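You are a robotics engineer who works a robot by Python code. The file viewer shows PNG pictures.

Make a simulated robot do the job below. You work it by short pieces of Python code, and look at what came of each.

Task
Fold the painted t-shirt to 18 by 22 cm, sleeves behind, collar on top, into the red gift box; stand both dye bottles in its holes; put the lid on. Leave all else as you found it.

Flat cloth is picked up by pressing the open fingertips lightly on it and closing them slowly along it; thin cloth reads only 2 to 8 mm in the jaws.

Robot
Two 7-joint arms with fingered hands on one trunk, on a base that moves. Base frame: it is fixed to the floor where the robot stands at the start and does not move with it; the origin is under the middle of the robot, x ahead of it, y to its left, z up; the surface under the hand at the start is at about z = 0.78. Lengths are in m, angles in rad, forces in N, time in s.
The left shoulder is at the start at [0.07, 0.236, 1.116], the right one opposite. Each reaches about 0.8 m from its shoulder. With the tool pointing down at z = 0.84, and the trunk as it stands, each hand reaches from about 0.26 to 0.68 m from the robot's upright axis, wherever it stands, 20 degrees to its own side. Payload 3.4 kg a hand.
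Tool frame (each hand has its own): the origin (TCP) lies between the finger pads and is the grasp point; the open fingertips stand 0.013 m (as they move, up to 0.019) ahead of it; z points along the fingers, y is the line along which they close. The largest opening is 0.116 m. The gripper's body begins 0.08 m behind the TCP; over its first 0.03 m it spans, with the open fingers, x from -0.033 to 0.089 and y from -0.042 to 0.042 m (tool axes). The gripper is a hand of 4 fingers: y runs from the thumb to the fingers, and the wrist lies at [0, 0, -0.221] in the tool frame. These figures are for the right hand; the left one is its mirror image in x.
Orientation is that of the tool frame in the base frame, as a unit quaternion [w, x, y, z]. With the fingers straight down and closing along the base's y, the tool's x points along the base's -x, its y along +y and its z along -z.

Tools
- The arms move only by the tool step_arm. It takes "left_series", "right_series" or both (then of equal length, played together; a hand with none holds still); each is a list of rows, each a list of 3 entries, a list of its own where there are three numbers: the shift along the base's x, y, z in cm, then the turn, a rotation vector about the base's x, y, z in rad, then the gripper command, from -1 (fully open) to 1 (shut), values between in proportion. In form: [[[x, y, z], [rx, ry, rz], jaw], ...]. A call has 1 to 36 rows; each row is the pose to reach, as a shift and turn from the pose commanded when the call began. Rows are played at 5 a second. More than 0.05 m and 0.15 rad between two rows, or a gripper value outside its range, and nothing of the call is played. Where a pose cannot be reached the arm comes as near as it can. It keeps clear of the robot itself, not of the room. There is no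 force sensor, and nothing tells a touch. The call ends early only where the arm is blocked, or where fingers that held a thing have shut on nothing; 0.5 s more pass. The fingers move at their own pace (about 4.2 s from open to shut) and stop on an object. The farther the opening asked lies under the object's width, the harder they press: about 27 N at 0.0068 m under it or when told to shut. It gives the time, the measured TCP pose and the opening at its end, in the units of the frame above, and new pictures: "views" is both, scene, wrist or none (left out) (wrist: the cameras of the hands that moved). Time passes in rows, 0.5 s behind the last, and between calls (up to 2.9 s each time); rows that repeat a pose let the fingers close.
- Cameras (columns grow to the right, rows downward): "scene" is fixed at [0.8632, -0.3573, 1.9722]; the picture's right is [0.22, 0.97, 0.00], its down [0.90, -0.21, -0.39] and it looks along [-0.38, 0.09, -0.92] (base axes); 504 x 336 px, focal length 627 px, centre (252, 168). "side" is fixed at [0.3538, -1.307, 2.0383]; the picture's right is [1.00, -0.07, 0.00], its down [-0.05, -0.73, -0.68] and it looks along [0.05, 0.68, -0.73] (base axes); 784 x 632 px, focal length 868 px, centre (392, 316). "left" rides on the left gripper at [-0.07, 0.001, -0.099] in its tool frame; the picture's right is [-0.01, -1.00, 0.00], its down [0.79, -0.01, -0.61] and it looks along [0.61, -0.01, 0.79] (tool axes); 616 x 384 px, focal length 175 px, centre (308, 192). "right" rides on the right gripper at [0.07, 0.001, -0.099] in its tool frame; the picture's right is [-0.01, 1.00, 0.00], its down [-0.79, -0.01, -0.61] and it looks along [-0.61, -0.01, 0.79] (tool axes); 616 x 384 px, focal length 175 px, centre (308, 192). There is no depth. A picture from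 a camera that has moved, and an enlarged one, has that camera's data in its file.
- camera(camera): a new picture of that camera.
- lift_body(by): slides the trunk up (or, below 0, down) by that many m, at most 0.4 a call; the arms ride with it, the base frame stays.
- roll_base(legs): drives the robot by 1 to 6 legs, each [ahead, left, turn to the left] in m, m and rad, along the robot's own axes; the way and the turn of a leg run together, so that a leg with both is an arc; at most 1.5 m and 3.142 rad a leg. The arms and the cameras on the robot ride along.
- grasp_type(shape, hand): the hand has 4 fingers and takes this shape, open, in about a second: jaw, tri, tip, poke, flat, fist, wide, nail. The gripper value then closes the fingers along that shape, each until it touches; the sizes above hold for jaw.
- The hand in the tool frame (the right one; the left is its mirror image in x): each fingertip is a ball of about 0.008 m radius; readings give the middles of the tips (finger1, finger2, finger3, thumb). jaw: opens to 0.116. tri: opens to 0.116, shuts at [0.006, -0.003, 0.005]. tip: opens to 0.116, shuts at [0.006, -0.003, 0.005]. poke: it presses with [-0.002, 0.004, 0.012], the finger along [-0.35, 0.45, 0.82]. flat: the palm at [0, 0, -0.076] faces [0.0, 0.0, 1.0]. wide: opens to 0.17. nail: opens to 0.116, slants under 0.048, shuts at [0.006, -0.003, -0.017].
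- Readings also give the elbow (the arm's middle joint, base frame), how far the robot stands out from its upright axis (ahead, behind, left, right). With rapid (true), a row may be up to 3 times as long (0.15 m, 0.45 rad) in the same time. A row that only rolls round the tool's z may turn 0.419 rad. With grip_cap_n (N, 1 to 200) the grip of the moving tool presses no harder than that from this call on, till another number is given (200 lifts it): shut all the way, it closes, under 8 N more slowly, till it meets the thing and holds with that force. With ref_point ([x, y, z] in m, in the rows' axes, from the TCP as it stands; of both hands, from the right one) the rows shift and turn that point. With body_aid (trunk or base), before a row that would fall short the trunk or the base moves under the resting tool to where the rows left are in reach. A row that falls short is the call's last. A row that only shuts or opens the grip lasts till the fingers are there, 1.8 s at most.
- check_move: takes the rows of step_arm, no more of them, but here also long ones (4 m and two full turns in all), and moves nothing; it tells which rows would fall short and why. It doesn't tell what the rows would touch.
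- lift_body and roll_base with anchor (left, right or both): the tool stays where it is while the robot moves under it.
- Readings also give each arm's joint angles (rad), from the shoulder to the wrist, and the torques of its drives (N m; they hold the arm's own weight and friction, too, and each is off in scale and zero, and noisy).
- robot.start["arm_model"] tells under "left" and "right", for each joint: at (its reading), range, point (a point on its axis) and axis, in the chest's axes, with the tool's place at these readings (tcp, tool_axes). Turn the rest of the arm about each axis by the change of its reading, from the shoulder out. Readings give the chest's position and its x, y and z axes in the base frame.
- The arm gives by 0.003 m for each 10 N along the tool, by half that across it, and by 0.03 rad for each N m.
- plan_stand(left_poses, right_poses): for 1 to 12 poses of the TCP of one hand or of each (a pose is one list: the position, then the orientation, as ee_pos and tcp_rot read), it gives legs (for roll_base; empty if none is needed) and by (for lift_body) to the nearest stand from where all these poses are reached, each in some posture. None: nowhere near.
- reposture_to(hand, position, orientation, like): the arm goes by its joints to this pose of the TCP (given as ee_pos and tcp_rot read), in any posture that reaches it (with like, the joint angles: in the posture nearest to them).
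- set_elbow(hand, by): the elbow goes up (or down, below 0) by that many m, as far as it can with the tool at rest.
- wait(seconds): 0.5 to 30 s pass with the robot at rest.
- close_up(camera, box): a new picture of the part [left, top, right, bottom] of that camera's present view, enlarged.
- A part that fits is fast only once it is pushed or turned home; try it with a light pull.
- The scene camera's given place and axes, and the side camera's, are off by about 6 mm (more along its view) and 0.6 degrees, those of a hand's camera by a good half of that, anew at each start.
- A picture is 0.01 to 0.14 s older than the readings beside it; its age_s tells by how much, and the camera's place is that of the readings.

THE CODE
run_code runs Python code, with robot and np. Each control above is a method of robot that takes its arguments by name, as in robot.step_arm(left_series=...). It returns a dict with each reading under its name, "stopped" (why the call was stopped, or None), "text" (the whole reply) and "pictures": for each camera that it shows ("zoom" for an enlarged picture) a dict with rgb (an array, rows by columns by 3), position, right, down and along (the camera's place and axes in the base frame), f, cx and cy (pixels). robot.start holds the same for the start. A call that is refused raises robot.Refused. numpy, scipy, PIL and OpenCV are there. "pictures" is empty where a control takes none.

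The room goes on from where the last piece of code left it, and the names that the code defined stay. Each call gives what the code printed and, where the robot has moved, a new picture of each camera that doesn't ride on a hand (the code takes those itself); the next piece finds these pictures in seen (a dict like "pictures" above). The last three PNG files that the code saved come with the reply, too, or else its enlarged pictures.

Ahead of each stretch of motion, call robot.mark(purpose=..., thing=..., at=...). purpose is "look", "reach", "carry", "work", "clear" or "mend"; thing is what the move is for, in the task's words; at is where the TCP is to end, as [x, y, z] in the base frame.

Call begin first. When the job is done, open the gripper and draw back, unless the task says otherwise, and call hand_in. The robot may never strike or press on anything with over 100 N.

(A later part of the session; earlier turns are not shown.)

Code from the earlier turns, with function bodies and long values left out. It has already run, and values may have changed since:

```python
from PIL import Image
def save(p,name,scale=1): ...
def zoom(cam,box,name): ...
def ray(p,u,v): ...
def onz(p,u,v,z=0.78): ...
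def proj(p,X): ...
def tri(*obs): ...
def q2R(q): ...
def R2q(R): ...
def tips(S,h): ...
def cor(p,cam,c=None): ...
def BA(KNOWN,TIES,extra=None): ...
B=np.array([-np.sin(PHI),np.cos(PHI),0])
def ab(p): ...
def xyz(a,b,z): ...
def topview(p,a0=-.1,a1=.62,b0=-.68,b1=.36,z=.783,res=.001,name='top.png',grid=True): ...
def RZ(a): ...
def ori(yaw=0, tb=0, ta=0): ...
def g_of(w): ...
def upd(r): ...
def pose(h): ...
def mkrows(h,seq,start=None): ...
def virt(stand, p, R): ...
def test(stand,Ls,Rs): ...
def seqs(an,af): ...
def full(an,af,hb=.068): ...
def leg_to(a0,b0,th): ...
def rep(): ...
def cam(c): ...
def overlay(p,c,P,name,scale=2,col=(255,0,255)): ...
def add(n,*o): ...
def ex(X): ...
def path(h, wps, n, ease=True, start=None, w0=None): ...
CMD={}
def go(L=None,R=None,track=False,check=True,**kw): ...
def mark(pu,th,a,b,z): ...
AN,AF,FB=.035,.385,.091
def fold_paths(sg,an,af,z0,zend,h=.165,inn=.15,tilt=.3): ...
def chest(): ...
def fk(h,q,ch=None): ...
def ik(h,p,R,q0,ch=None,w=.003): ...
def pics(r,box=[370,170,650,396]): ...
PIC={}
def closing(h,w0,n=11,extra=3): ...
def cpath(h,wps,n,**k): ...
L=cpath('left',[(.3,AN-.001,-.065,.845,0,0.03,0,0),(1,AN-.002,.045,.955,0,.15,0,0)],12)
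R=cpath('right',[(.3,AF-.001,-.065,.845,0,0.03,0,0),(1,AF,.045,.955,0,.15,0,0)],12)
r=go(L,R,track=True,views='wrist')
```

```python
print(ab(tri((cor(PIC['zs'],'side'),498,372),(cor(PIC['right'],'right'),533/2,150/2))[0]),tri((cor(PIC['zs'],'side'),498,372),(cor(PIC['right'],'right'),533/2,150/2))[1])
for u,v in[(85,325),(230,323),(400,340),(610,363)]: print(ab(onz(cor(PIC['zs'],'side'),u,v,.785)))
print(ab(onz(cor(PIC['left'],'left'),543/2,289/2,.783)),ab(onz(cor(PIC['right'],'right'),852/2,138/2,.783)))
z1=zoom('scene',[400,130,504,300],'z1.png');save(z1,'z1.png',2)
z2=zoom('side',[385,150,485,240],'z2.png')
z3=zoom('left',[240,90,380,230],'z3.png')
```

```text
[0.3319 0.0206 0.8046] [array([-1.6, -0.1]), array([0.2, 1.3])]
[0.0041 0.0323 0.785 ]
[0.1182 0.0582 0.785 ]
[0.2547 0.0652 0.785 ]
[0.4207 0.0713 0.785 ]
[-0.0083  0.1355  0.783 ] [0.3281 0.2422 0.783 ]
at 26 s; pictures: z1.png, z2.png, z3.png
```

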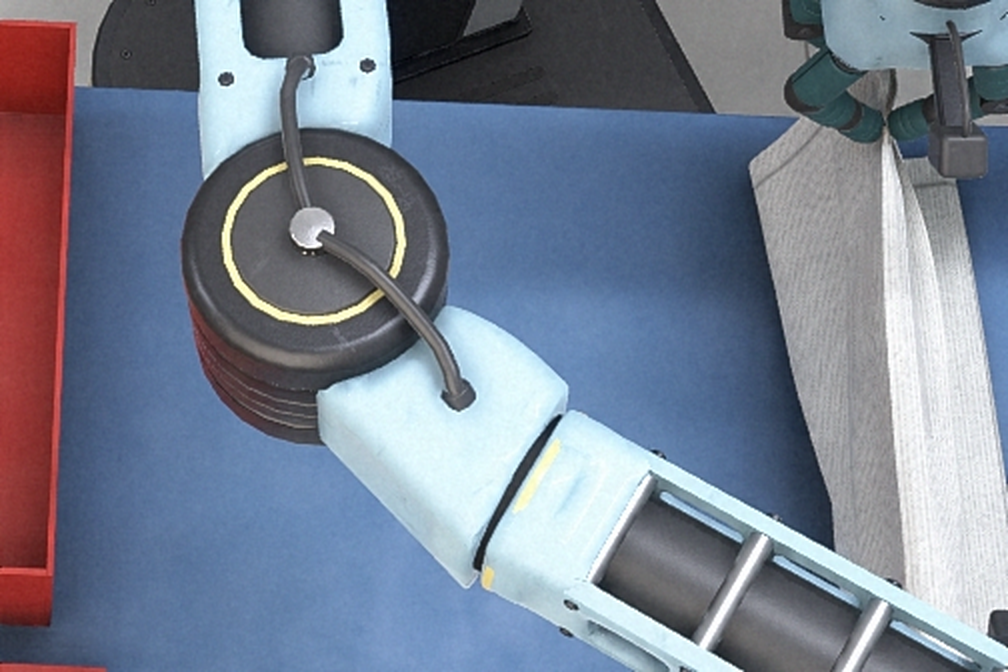

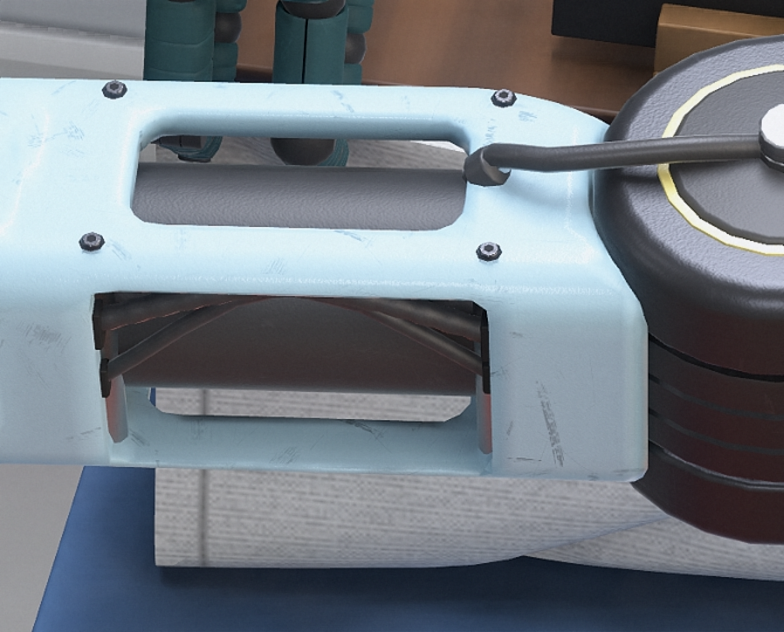

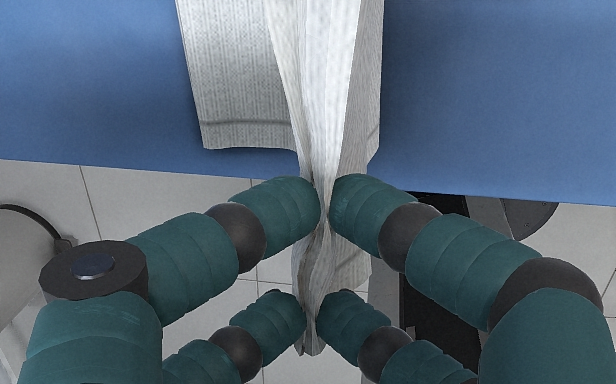

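```python
z4=zoom('left',[280,170,350,235],'z4.png');save(z4,'z4.png',1.6)
z5=zoom('scene',[430,140,504,230],'z5.png');save(z5,'z5.png',2)
z6=zoom('side',[385,170,525,280],'z6.png')
t=tri((cor(z1,'scene'),750/2,165/2),(cor(z2,'side'),153,412));print(ab(t[0]),t[1])
t=tri((cor(z1,'scene'),750/2,165/2),(cor(z2,'side'),155,565));print(ab(t[0]),t[1])
t=tri((cor(z1,'scene'),750/2,165/2),(cor(z3,'left'),378,148));print(ab(t[0]),t[1])
t=tri((cor(z2,'side'),155,565),(cor(z3,'left'),378,148));print(ab(t[0]),t[1])
```

```text
[0.0169 0.0146 0.8527] [array([  3.6, -13.2]), array([36.1, 25.4])]
[0.004  0.0296 0.7874] [array([-0.1,  0.5]), array([-1.4, -1. ])]
[0.0041 0.0285 0.7916] [array([-0., -1.]), array([ 0.1, -2. ])]
[0.0035 0.0282 0.789 ] [array([-4. , -2.3]), array([ 0.7, -2.6])]
at 26 s; pictures: z4.png, z5.png, z6.png
```

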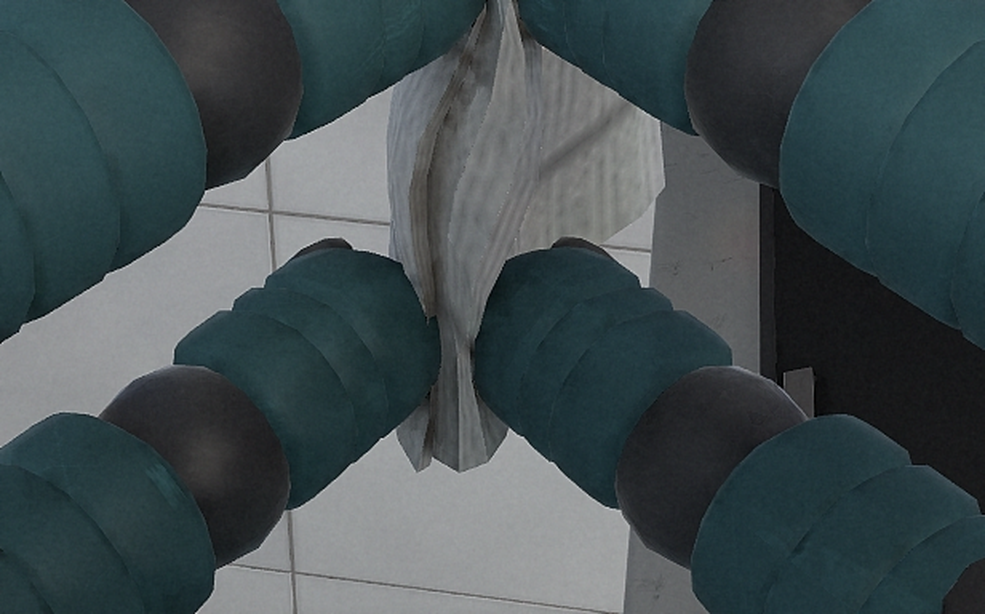

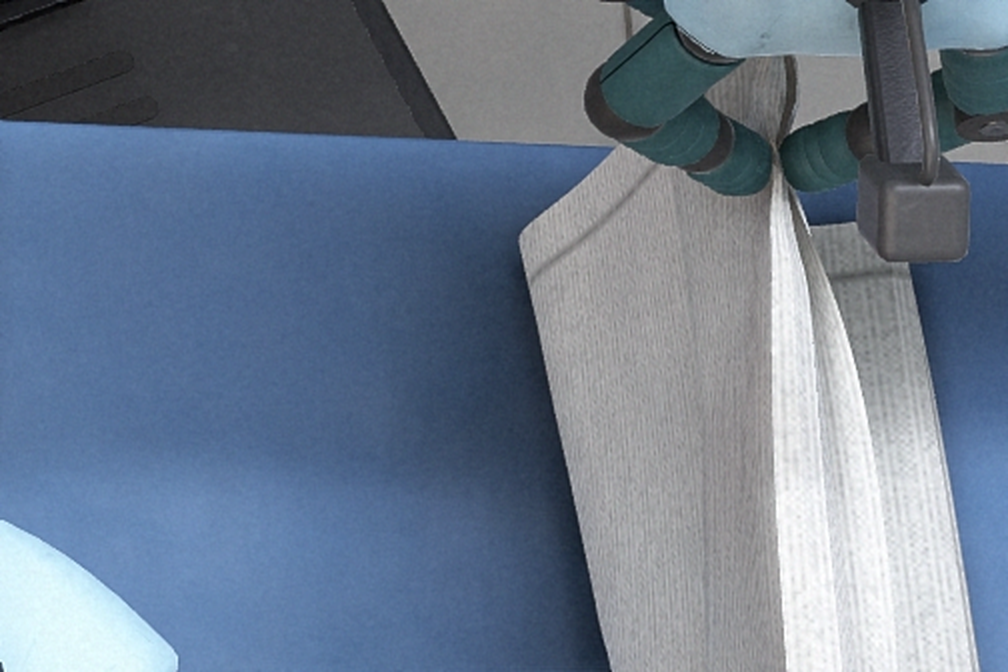

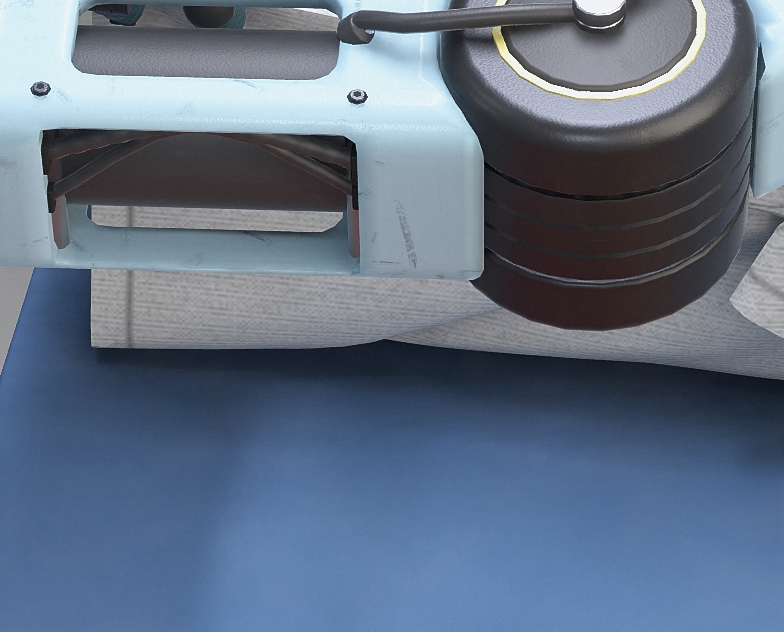

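```python
def lay(a,tl): return [(.16,a-.001,.025,.935,0,.17,0,0),(.38,a-.002,-.015,.925,0,tl,0,0),(.62,a-.003,-.058,.882,0,tl,0,0),(.85,a-.004,-.094,.828,0,tl,0,0),(1,a-.004,-.108,.803,0,tl,0,0)]
for tl_ in(.25,.15,.08,0):
    L=cpath('left',lay(AN-.002,tl_),16);R=cpath('right',lay(AF,.25),16)
    t=robot.check_move(left_series=mkrows('left',L,CMD['left']),right_series=mkrows('right',R,CMD['right']))['text'];print(tl_,t[:200])
    if t.startswith('every'): break
mark('work','painted t-shirt',AF-.004,-.108,.803)
r=go(L,R,track=True,views='wrist');rep();pics(r)
```

```text
0.25 left hand would fall short: row 12, 13, 14, 15, 16 (row 12: the arm would meet the robot's body; short by 0.01 m and 0.0 rad; no clear posture reaches the last pose from here; it does with the base -0
0.15 left hand would fall short: row 14, 15, 16 (row 14: the arm would meet the robot's body; short by 0.006 m and 0.0 rad; no clear posture reaches the last pose from here; it does with the base -0.1 m ah
0.08 every row is in reach
left fingertips at the last pose, as now bent (base frame): [[0.483, -0.027, 0.802], [0.447, -0.014, 0.801], [0.443, -0.03, 0.8], [0.479, -0.042, 0.8]]
right fingertips at the la
left ab [ 0.0288 -0.1089  0.8024] w 0.0138 z-axis [-0.001  0.085 -0.996] x-axis [-1.    -0.002  0.001] 
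  tips [[-0.0188, 0.0048, 0.0009], [0.0193, 0.0082, 0.0016], [0.0195, -0.0088, 0.0024], [-0.0189, -0.0103, 0.0023]] 
  q [1.564, -0.41, -1.848, 1.607, -1.588, 1.381, 0.037] tau [7.37, 0.1, 6.17, 0.44, 0.11, 0.19, 0.06]
right ab [ 0.3803 -0.1075  0.8035] w 0.0131 z-axis [ 0.002  0.244 -0.97 ] x-axis [-1.     0.002 -0.001] 
  tips [[0.0192, 0.0066, 0.0014], [-0.0195, 0.0086, 0.003], [-0.0189, -0.0081, 0.0021], [0.0188, -0.0097, 0.002]] 
  q [1.302, 1.009, -1.491, 1.457, -1.534, 1.22, 2.402] tau [8.94, 2.49, 8.51, 0.5, 0.02, -0.33, -0.06]
base [-0.237 -0.056  0.   ] 23.92819508284336 chest z 1.1161 stopped None t 29.8
at 30 s; pictures: scene, side, l.png, r.png, zs.png
```

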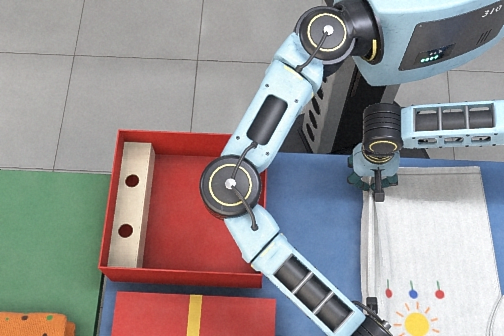

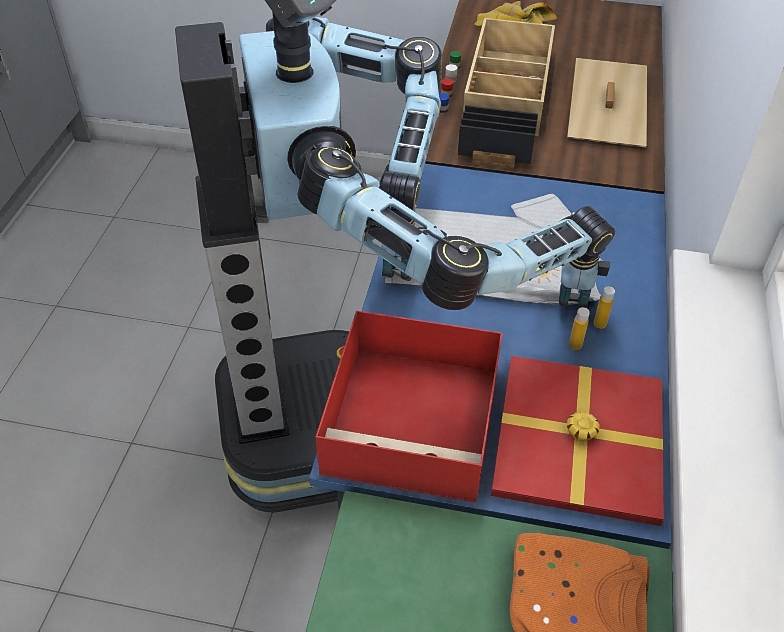

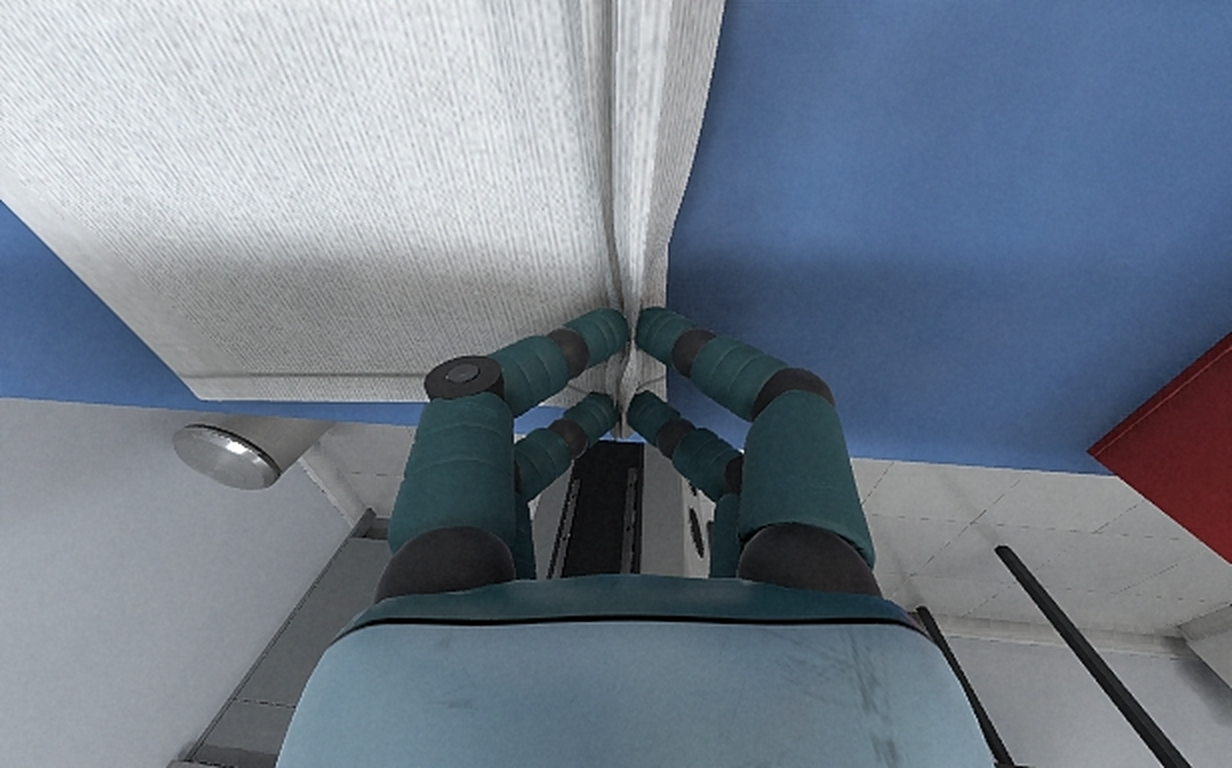

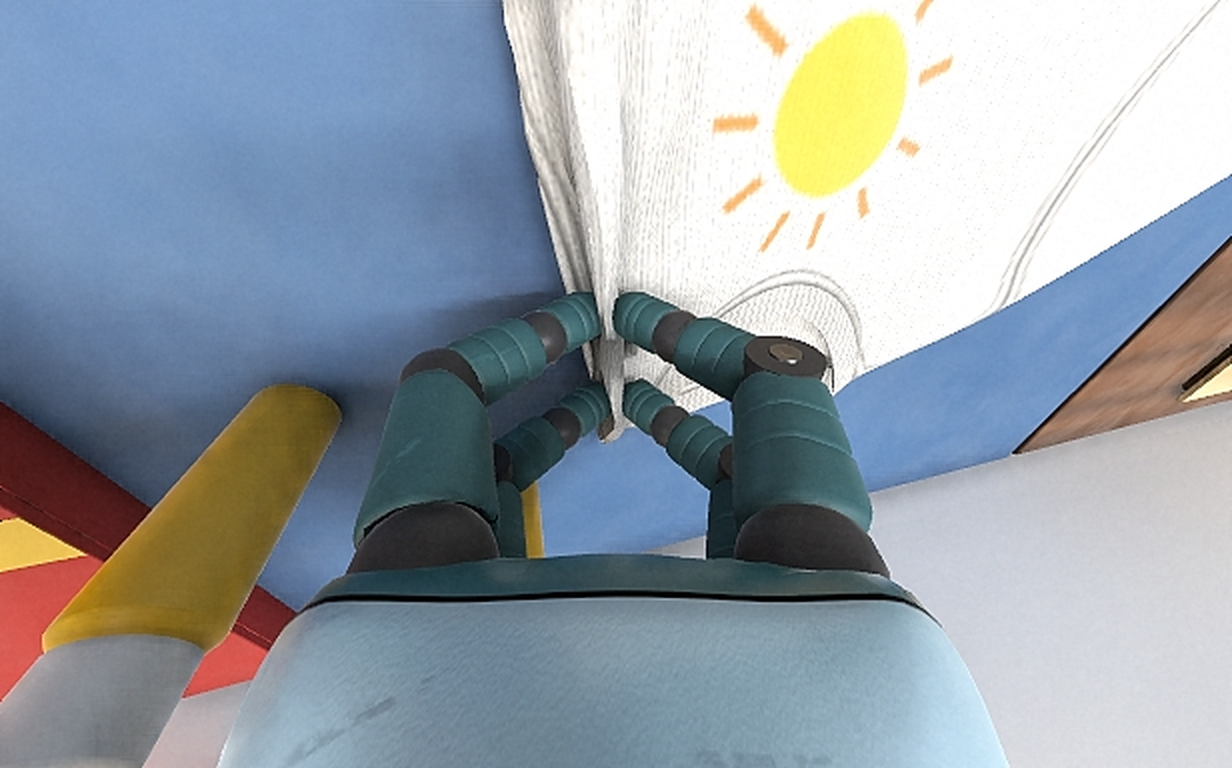

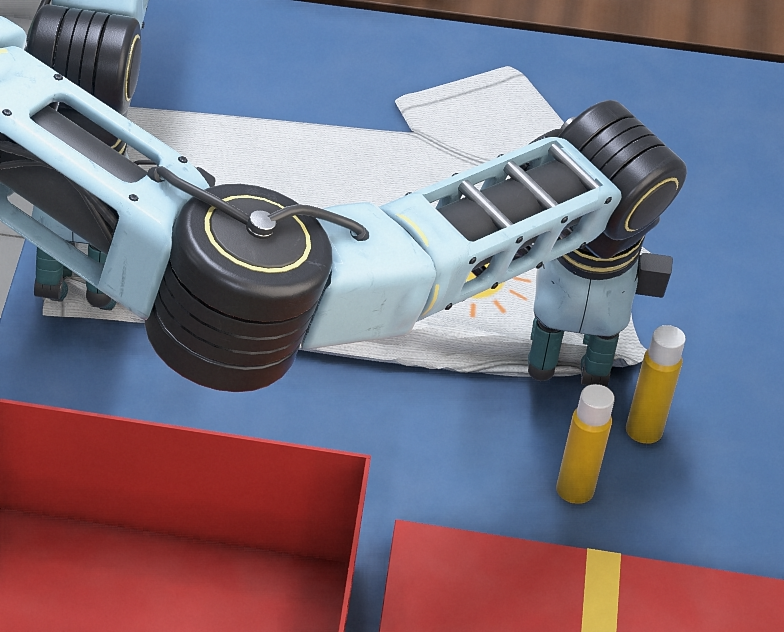

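```python
mark('clear','painted t-shirt',AF-.004,-.10,.86)
def release(h,n=4,w=.022):
    p,R=CMD[h];return [(p+[0,0,.002*i/n],R,g_of(w*min(1,(i+1)/2))) for i in range(n)]
def chain(h,seq,wps,n,**k):
    return seq+path(h,wps,n,start=seq[-1][:2],w0=.058*(1-seq[-1][2]),**k)
L=chain('left',release('left'),[(.3,.029,-.108,.845,0,.06,0,.036),(.6,.03,-.04,.885,0,0,0,.045),(1,.03,.06,.87,0,0,0,.045)],13)
R=chain('right',release('right'),[(.3,.379,-.108,.845,0,.18,0,.036),(.6,.379,-.04,.885,0,.06,0,.045),(1,.378,.06,.87,0,0,0,.045)],13)
r=go(L,R,track=True,views='wrist');rep();pics(r)
topview(cor(PIC['zs'],'side'),-.05,.5,-.2,.3,res=.0006,name='top.png');
save(PIC['left'],'l.png',2);save(PIC['right'],'r.png',2)
```

```text
left ab [0.0297 0.0598 0.8692] w 0.0442 z-axis [-0.003  0.004 -1.   ] x-axis [-1.    -0.002  0.003] 
  tips [[-0.0192, 0.0298, 0.005], [0.0198, 0.0305, 0.0054], [0.0187, -0.0297, 0.0049], [-0.0188, -0.0308, 0.0056]] 
  q [1.672, 0.304, -1.728, 2.162, -1.56, 1.417, -0.136] tau [9.85, 0.39, 5.79, 0.42, 0.05, 0.1, 0.01]
right ab [0.3779 0.0607 0.8703] w 0.0434 z-axis [-0.     0.002 -1.   ] x-axis [-1.     0.002  0.   ] 
  tips [[0.0185, 0.0302, 0.0053], [-0.0196, 0.03, 0.0054], [-0.0195, -0.0303, 0.0053], [0.0187, -0.0303, 0.0044]] 
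  q [1.503, 0.323, -1.517, 0.937, -1.642, 1.555, 2.602] tau [12.35, 0.53, 7.12, 0.4, -0.08, 0.0, -0.09]
base [-0.237 -0.056  0.   ] 23.92819508284336 chest z 1.1161 stopped None t 35.4
at 35 s; pictures: scene, side, top.png, l.png, r.png
```

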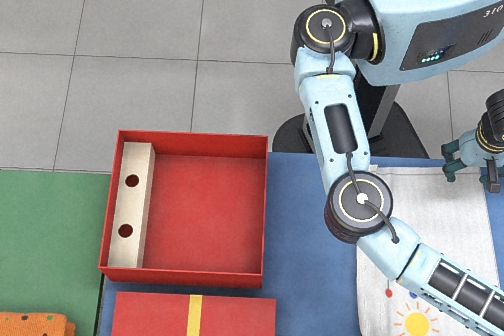

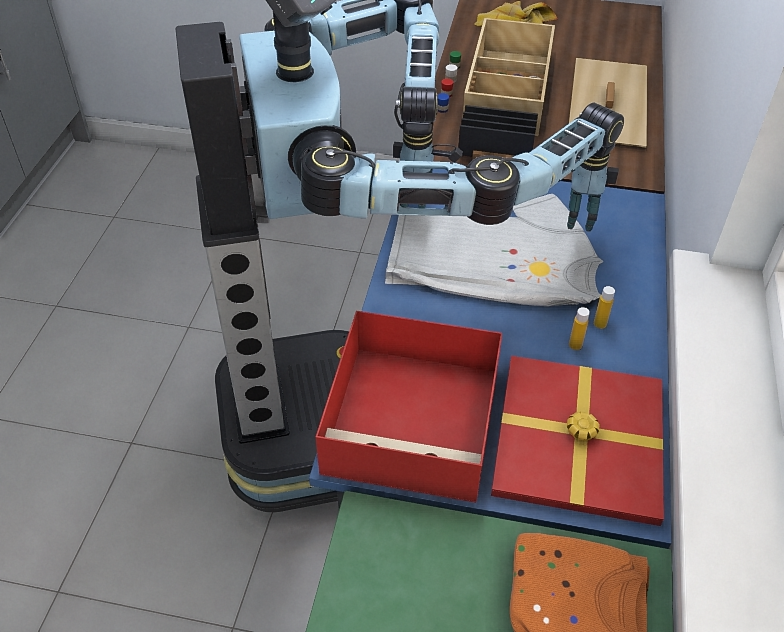

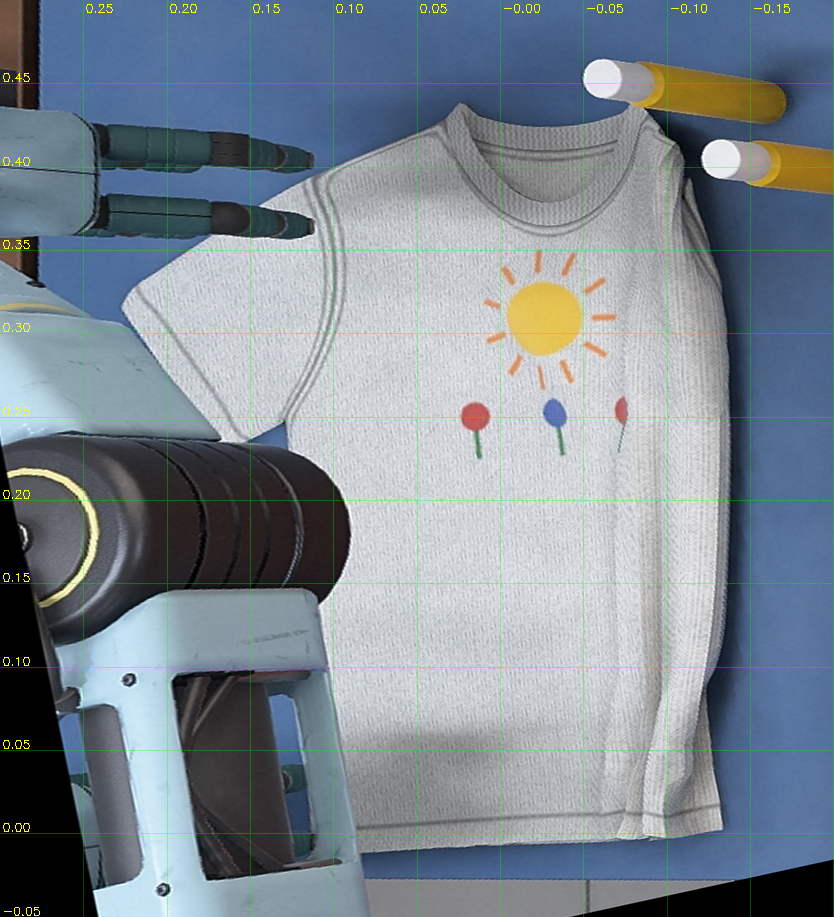

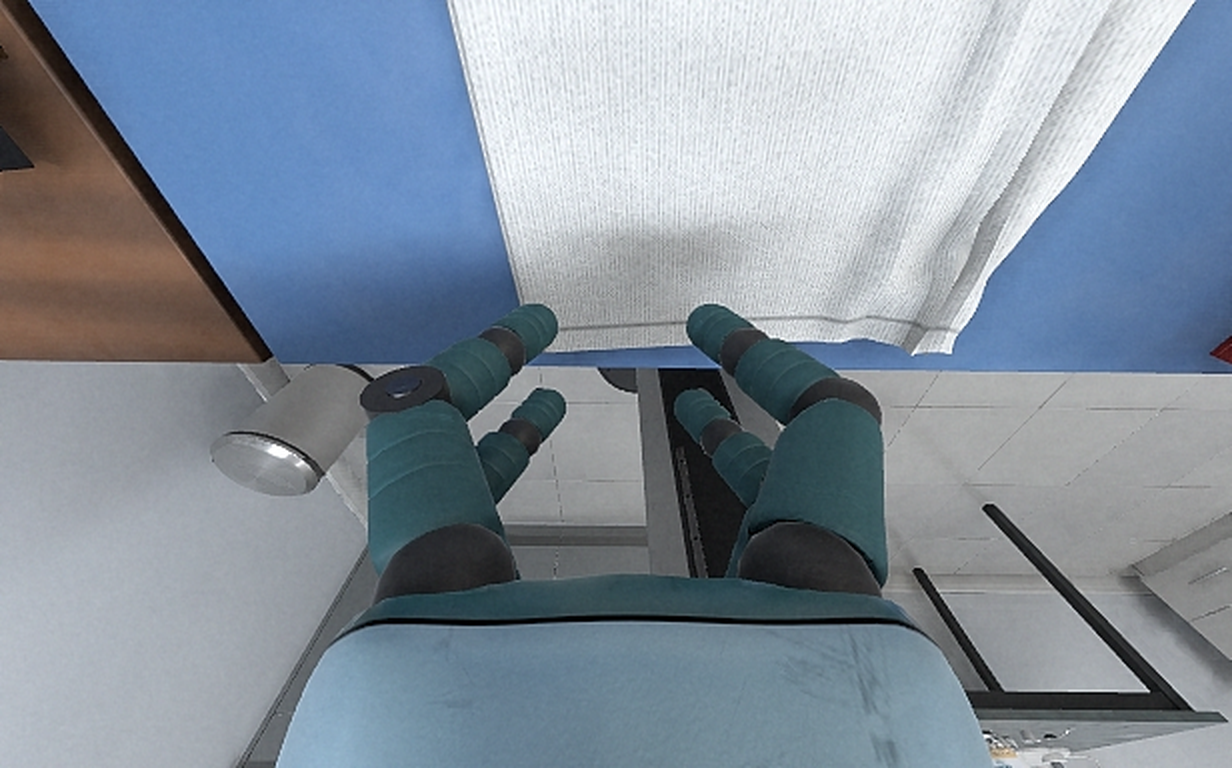

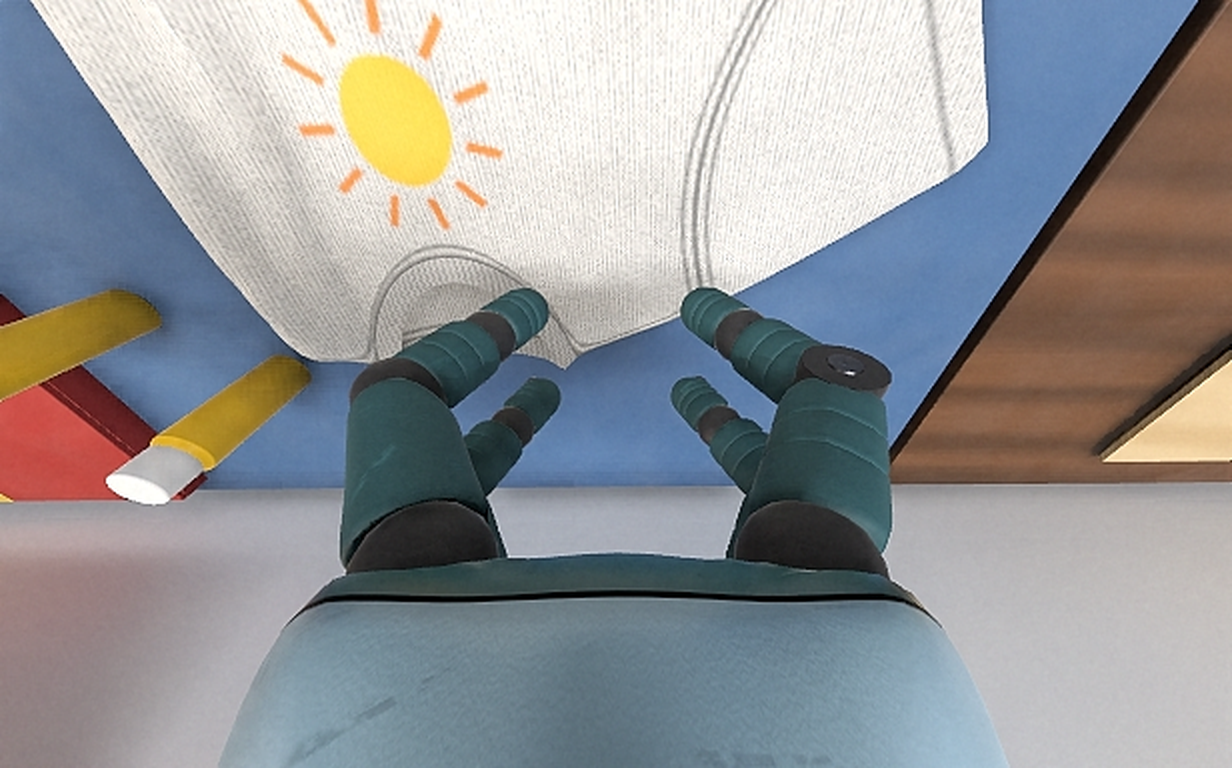

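```python
Zs=PIC['zs'];Zc_=zoom('scene',[340,150,504,336],'zc.png');save(Zc_,'zc.png',2.5)
Zs2=zoom('side',[375,185,625,320],'zs2.png');save(Zs2,'zs2.png',1.7)
topview(cor(Zc_,'scene'),-.05,.36,-.2,.2,res=.0005,name='top.png');
print(Zc_['rgb'].shape)
```

```text
(336, 504, 3)
at 35 s; pictures: zc.png, zs2.png, top.png
```

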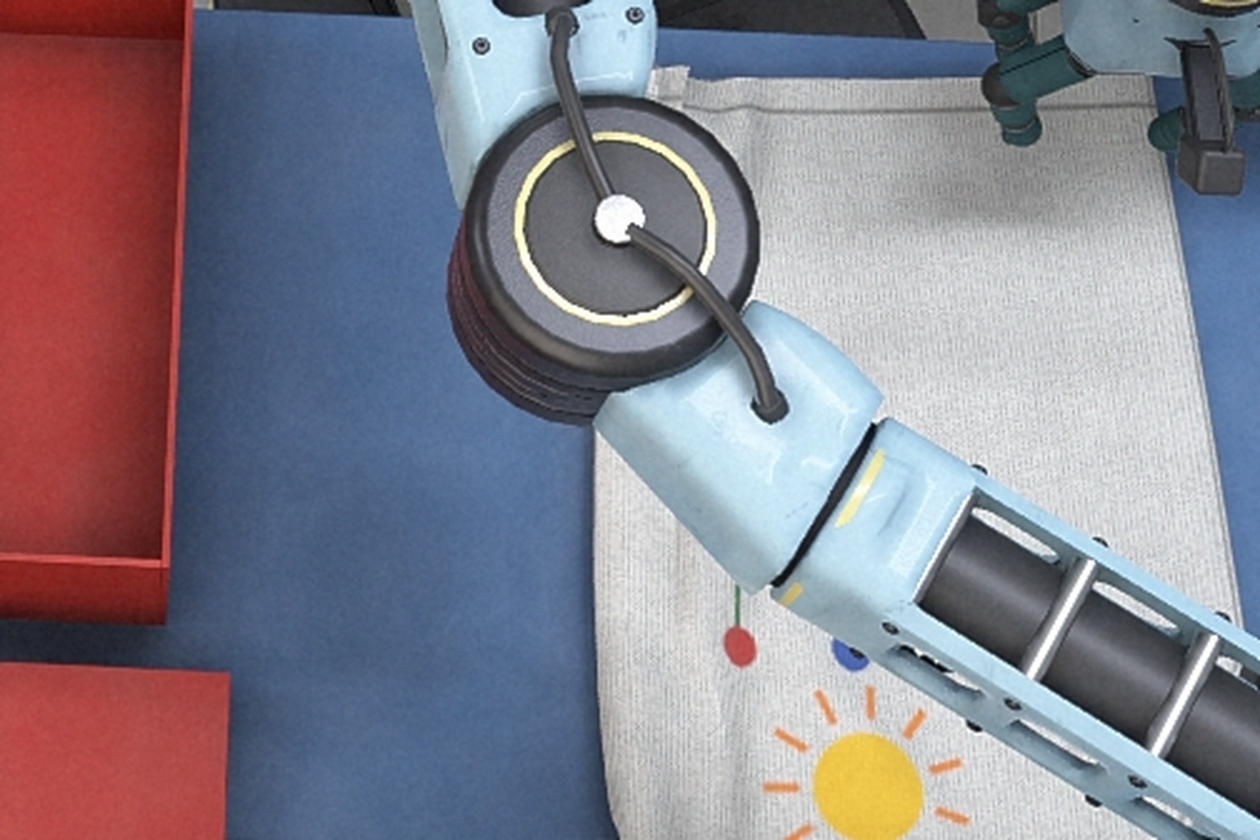

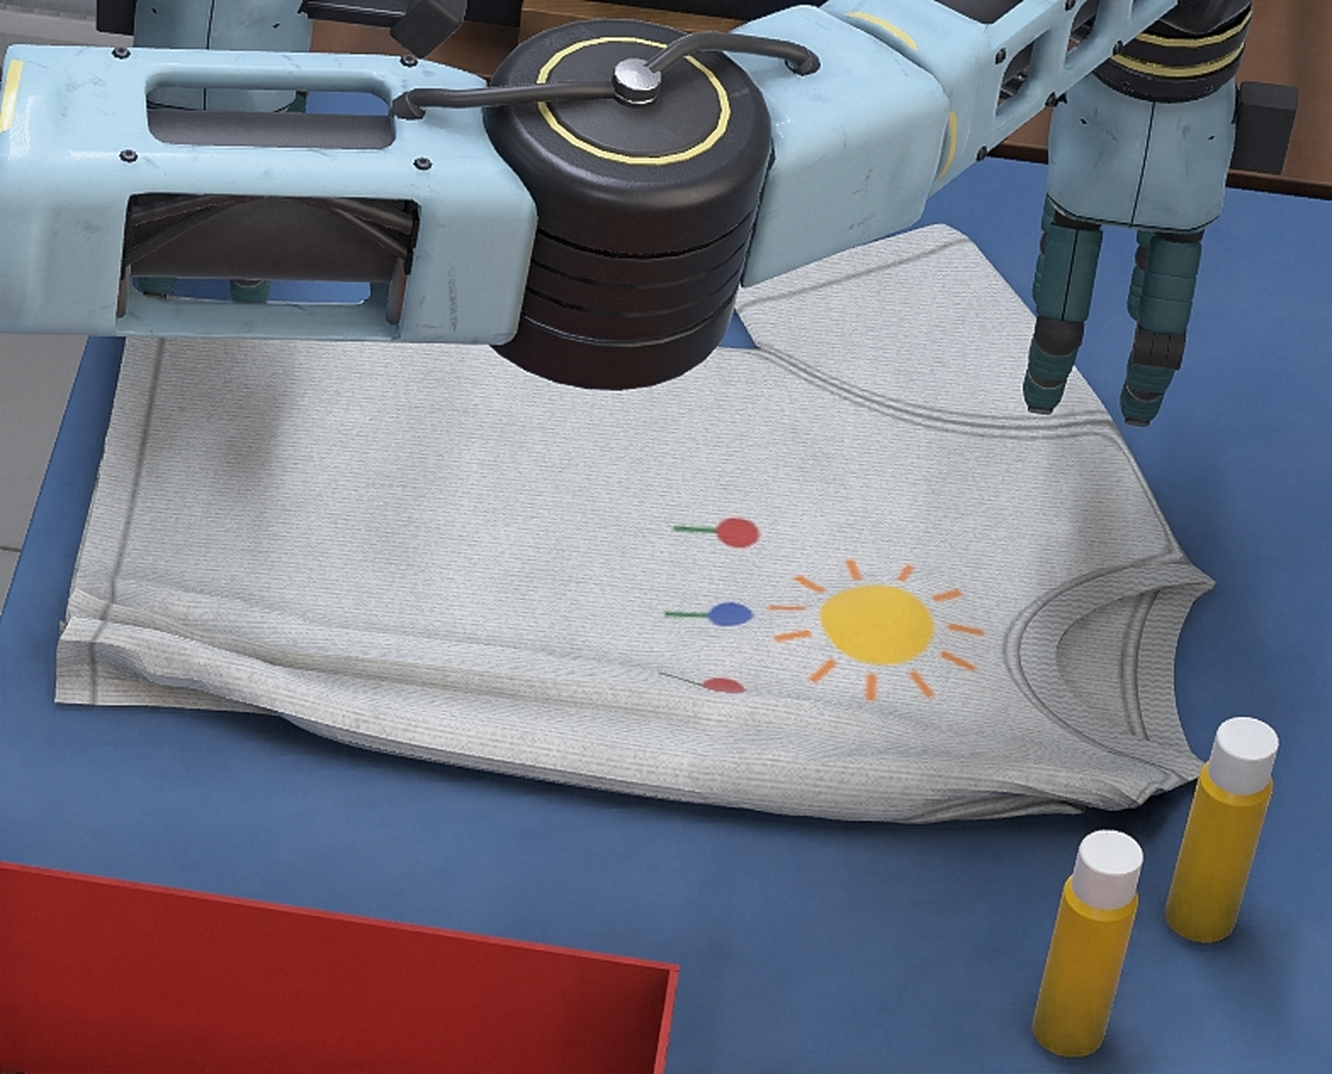

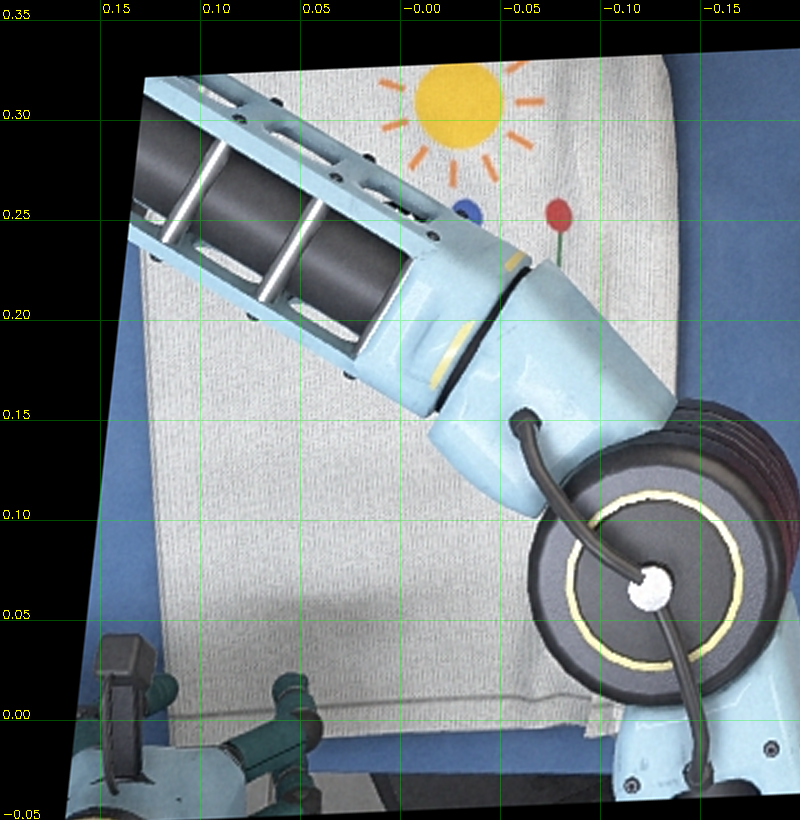

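```python
an,af,bn,bf=.025,.375,.023,.04;yw=.045
mark('reach','painted t-shirt',af,bf,.794)
L=path('left',[(.6,an,bn+.002,.815,yw,0,0,.048),(1,an,bn,.7942,yw,0,0,.048)],8)
R=path('right',[(.6,af,bf+.002,.815,yw,0,0,.048),(1,af,bf,.7937,yw,0,0,.048)],8)
r=go(L,R);rep()
def closing(h,w0,shift=np.zeros(3),n=11,extra=3):
    p,R=CMD[h];return [(p+shift*min(1,(i+1)/(n+1)),R,g_of(w)) for i,w in enumerate(list(np.linspace(w0,0,n+1)[1:])+[0]*extra)]
if r and not r['stopped']:
    mark('work','painted t-shirt',af,bf-.02,.794)
    r=go(closing('left',.048,-.02*B),closing('right',.048,-.02*B),track=True,views='wrist');rep();pics(r)
```

```text
left ab [0.0244 0.0227 0.7954] w 0.0475 z-axis [ 0.  0. -1.] x-axis [-0.999 -0.042  0.   ] 
  tips [[-0.019, 0.0308, 0.0049], [0.0192, 0.0305, 0.0044], [0.0195, -0.0319, 0.0036], [-0.0193, -0.0322, 0.0047]] 
  q [1.541, 0.138, -1.873, 2.054, -1.749, 1.316, 0.0] tau [8.71, -0.14, 4.9, 0.88, -0.04, -0.02, 0.02]
right ab [0.3752 0.0388 0.7953] w 0.0469 z-axis [-0.002 -0.    -1.   ] x-axis [-0.999 -0.046  0.002] 
  tips [[0.0182, 0.0322, 0.0051], [-0.0196, 0.0314, 0.0045], [-0.019, -0.0318, 0.0043], [0.0191, -0.0322, 0.0052]] 
  q [1.379, 0.38, -1.557, 0.981, -1.688, 1.424, 2.55] tau [10.35, -0.05, 5.97, 0.63, 0.08, -0.01, -0.02]
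base [-0.2369 -0.056   0.    ] 23.92819508284336 chest z 1.1162 stopped None t 37.4
left ab [0.0249 0.0028 0.7943] w 0.015 z-axis [-0.     0.002 -1.   ] x-axis [-0.999 -0.042  0.   ] 
  tips [[-0.0192, 0.0056, 0.0007], [0.0187, 0.0082, 0.0021], [0.0193, -0.008, 0.0018], [-0.019, -0.0093, 0.0016]] 
  q [1.525, 0.066, -1.864, 2.007, -1.744, 1.326, 0.024] tau [8.95, -0.36, 5.8, 1.27, 0.04, 0.0, 0.02]
right ab [0.3753 0.0191 0.794 ] w 0.0141 z-axis [-0.002  0.002 -1.   ] x-axis [-0.999 -0.046  0.002] 
  tips [[0.0196, 0.0047, -0.0003], [-0.0195, 0.0074, 0.0018], [-0.0188, -0.0069, 0.0016], [0.0194, -0.0082, 0.0019]] 
  q [1.374, 0.457, -1.557, 1.065, -1.691, 1.419, 2.555] tau [10.82, 1.23, 6.96, 0.17, -0.21, 0.13, -0.08]
base [-0.237 -0.056  0.   ] 23.92819508284336 chest z 1.1161 stopped None t 40.2
at 41 s; pictures: scene, side, l.png, r.png, zs.png
```

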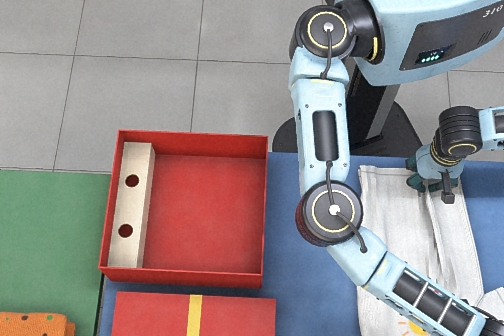

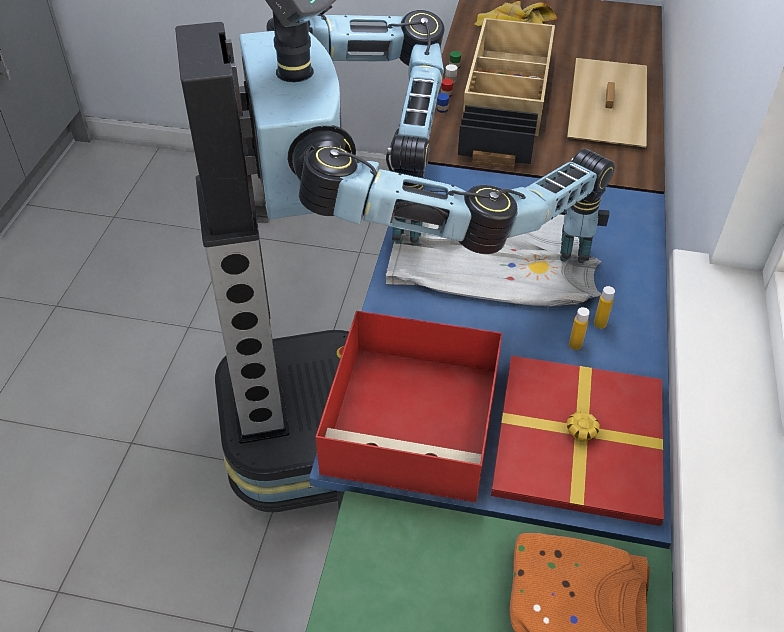

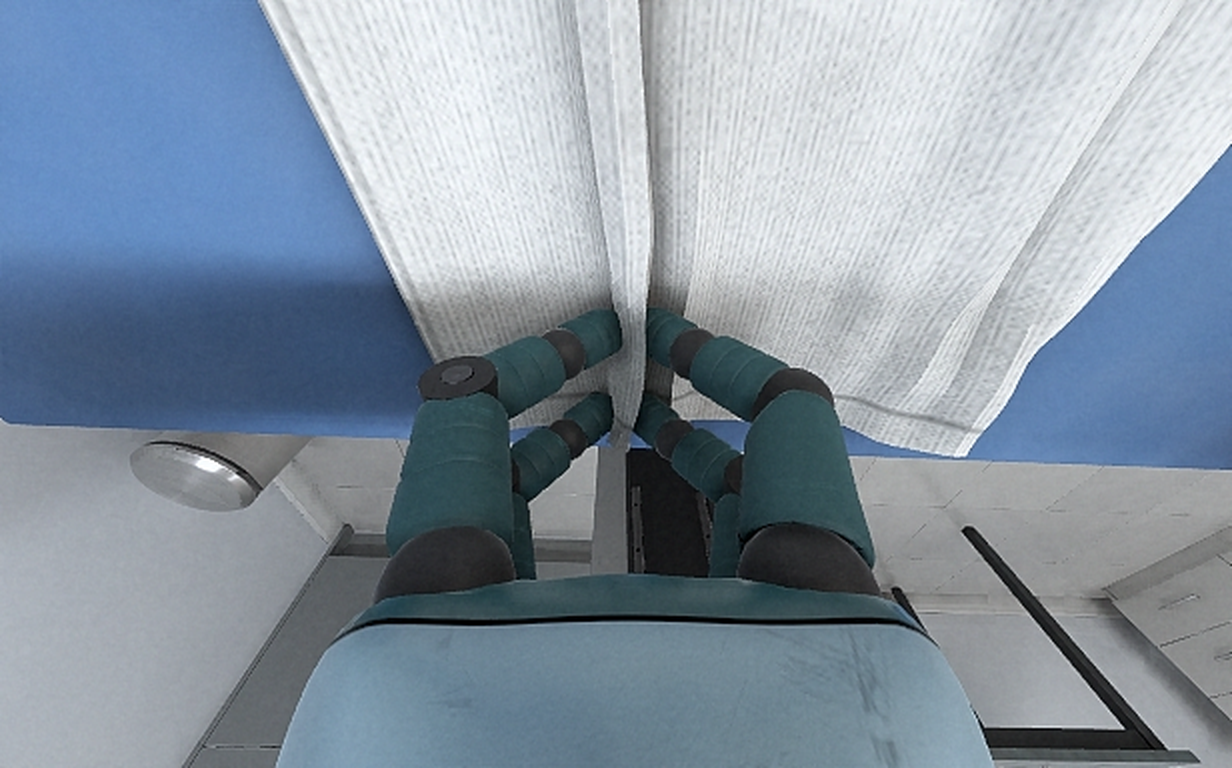

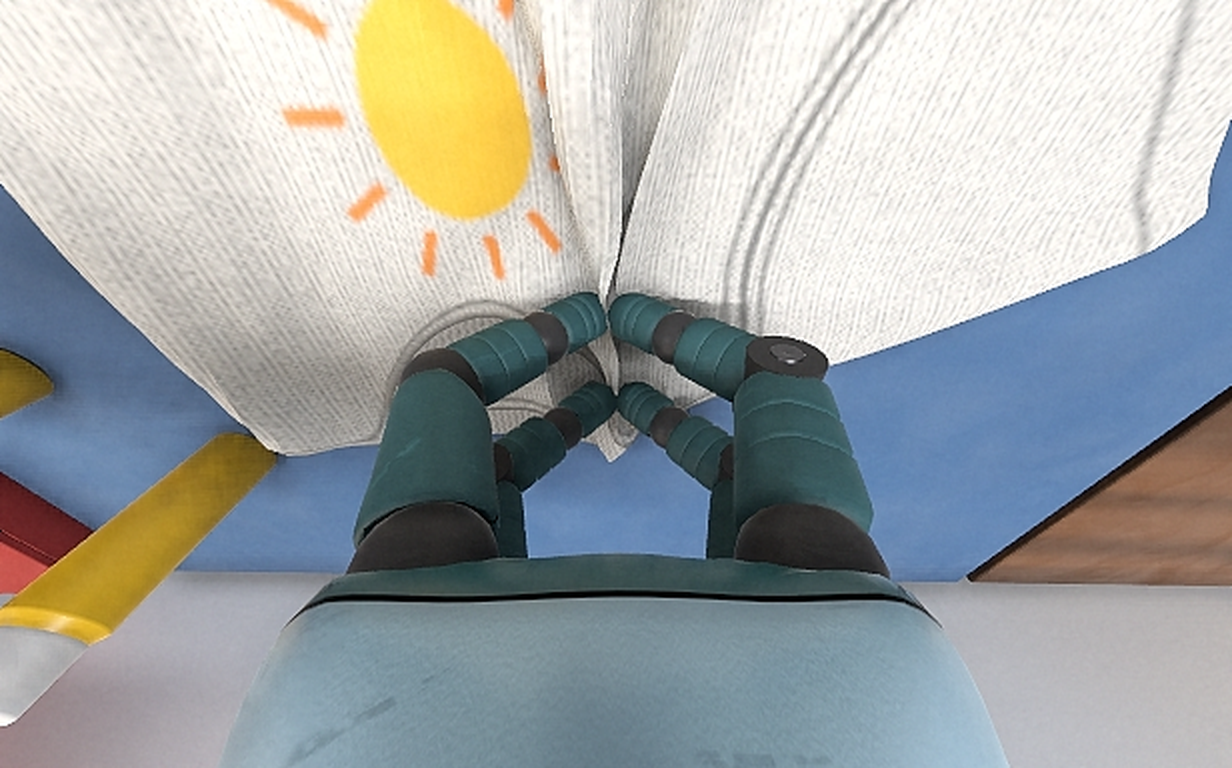

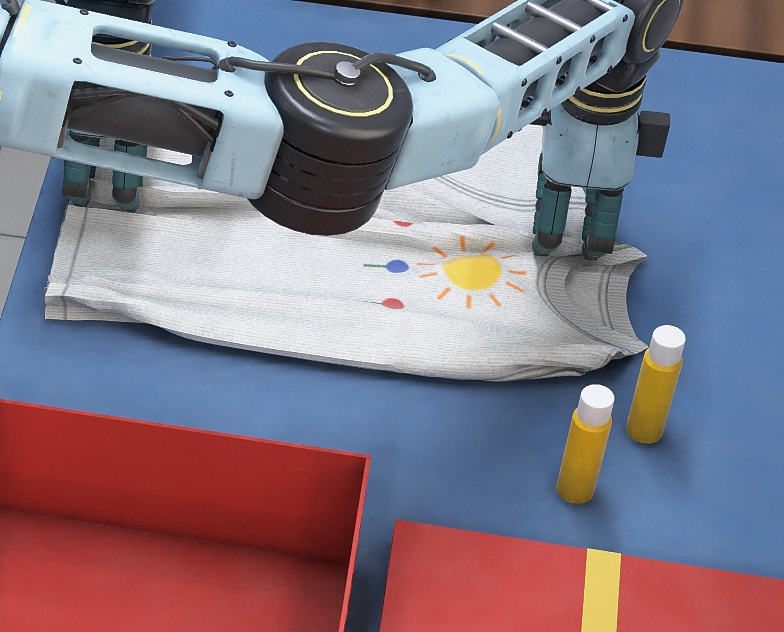

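```python
z4=zoom('right',[255,120,365,240],'z4.png');save(z4,'z4.png',2)
z5=zoom('side',[535,225,615,290],'z5.png')
```

```text
at 45 s; pictures: z4.png, z5.png
```

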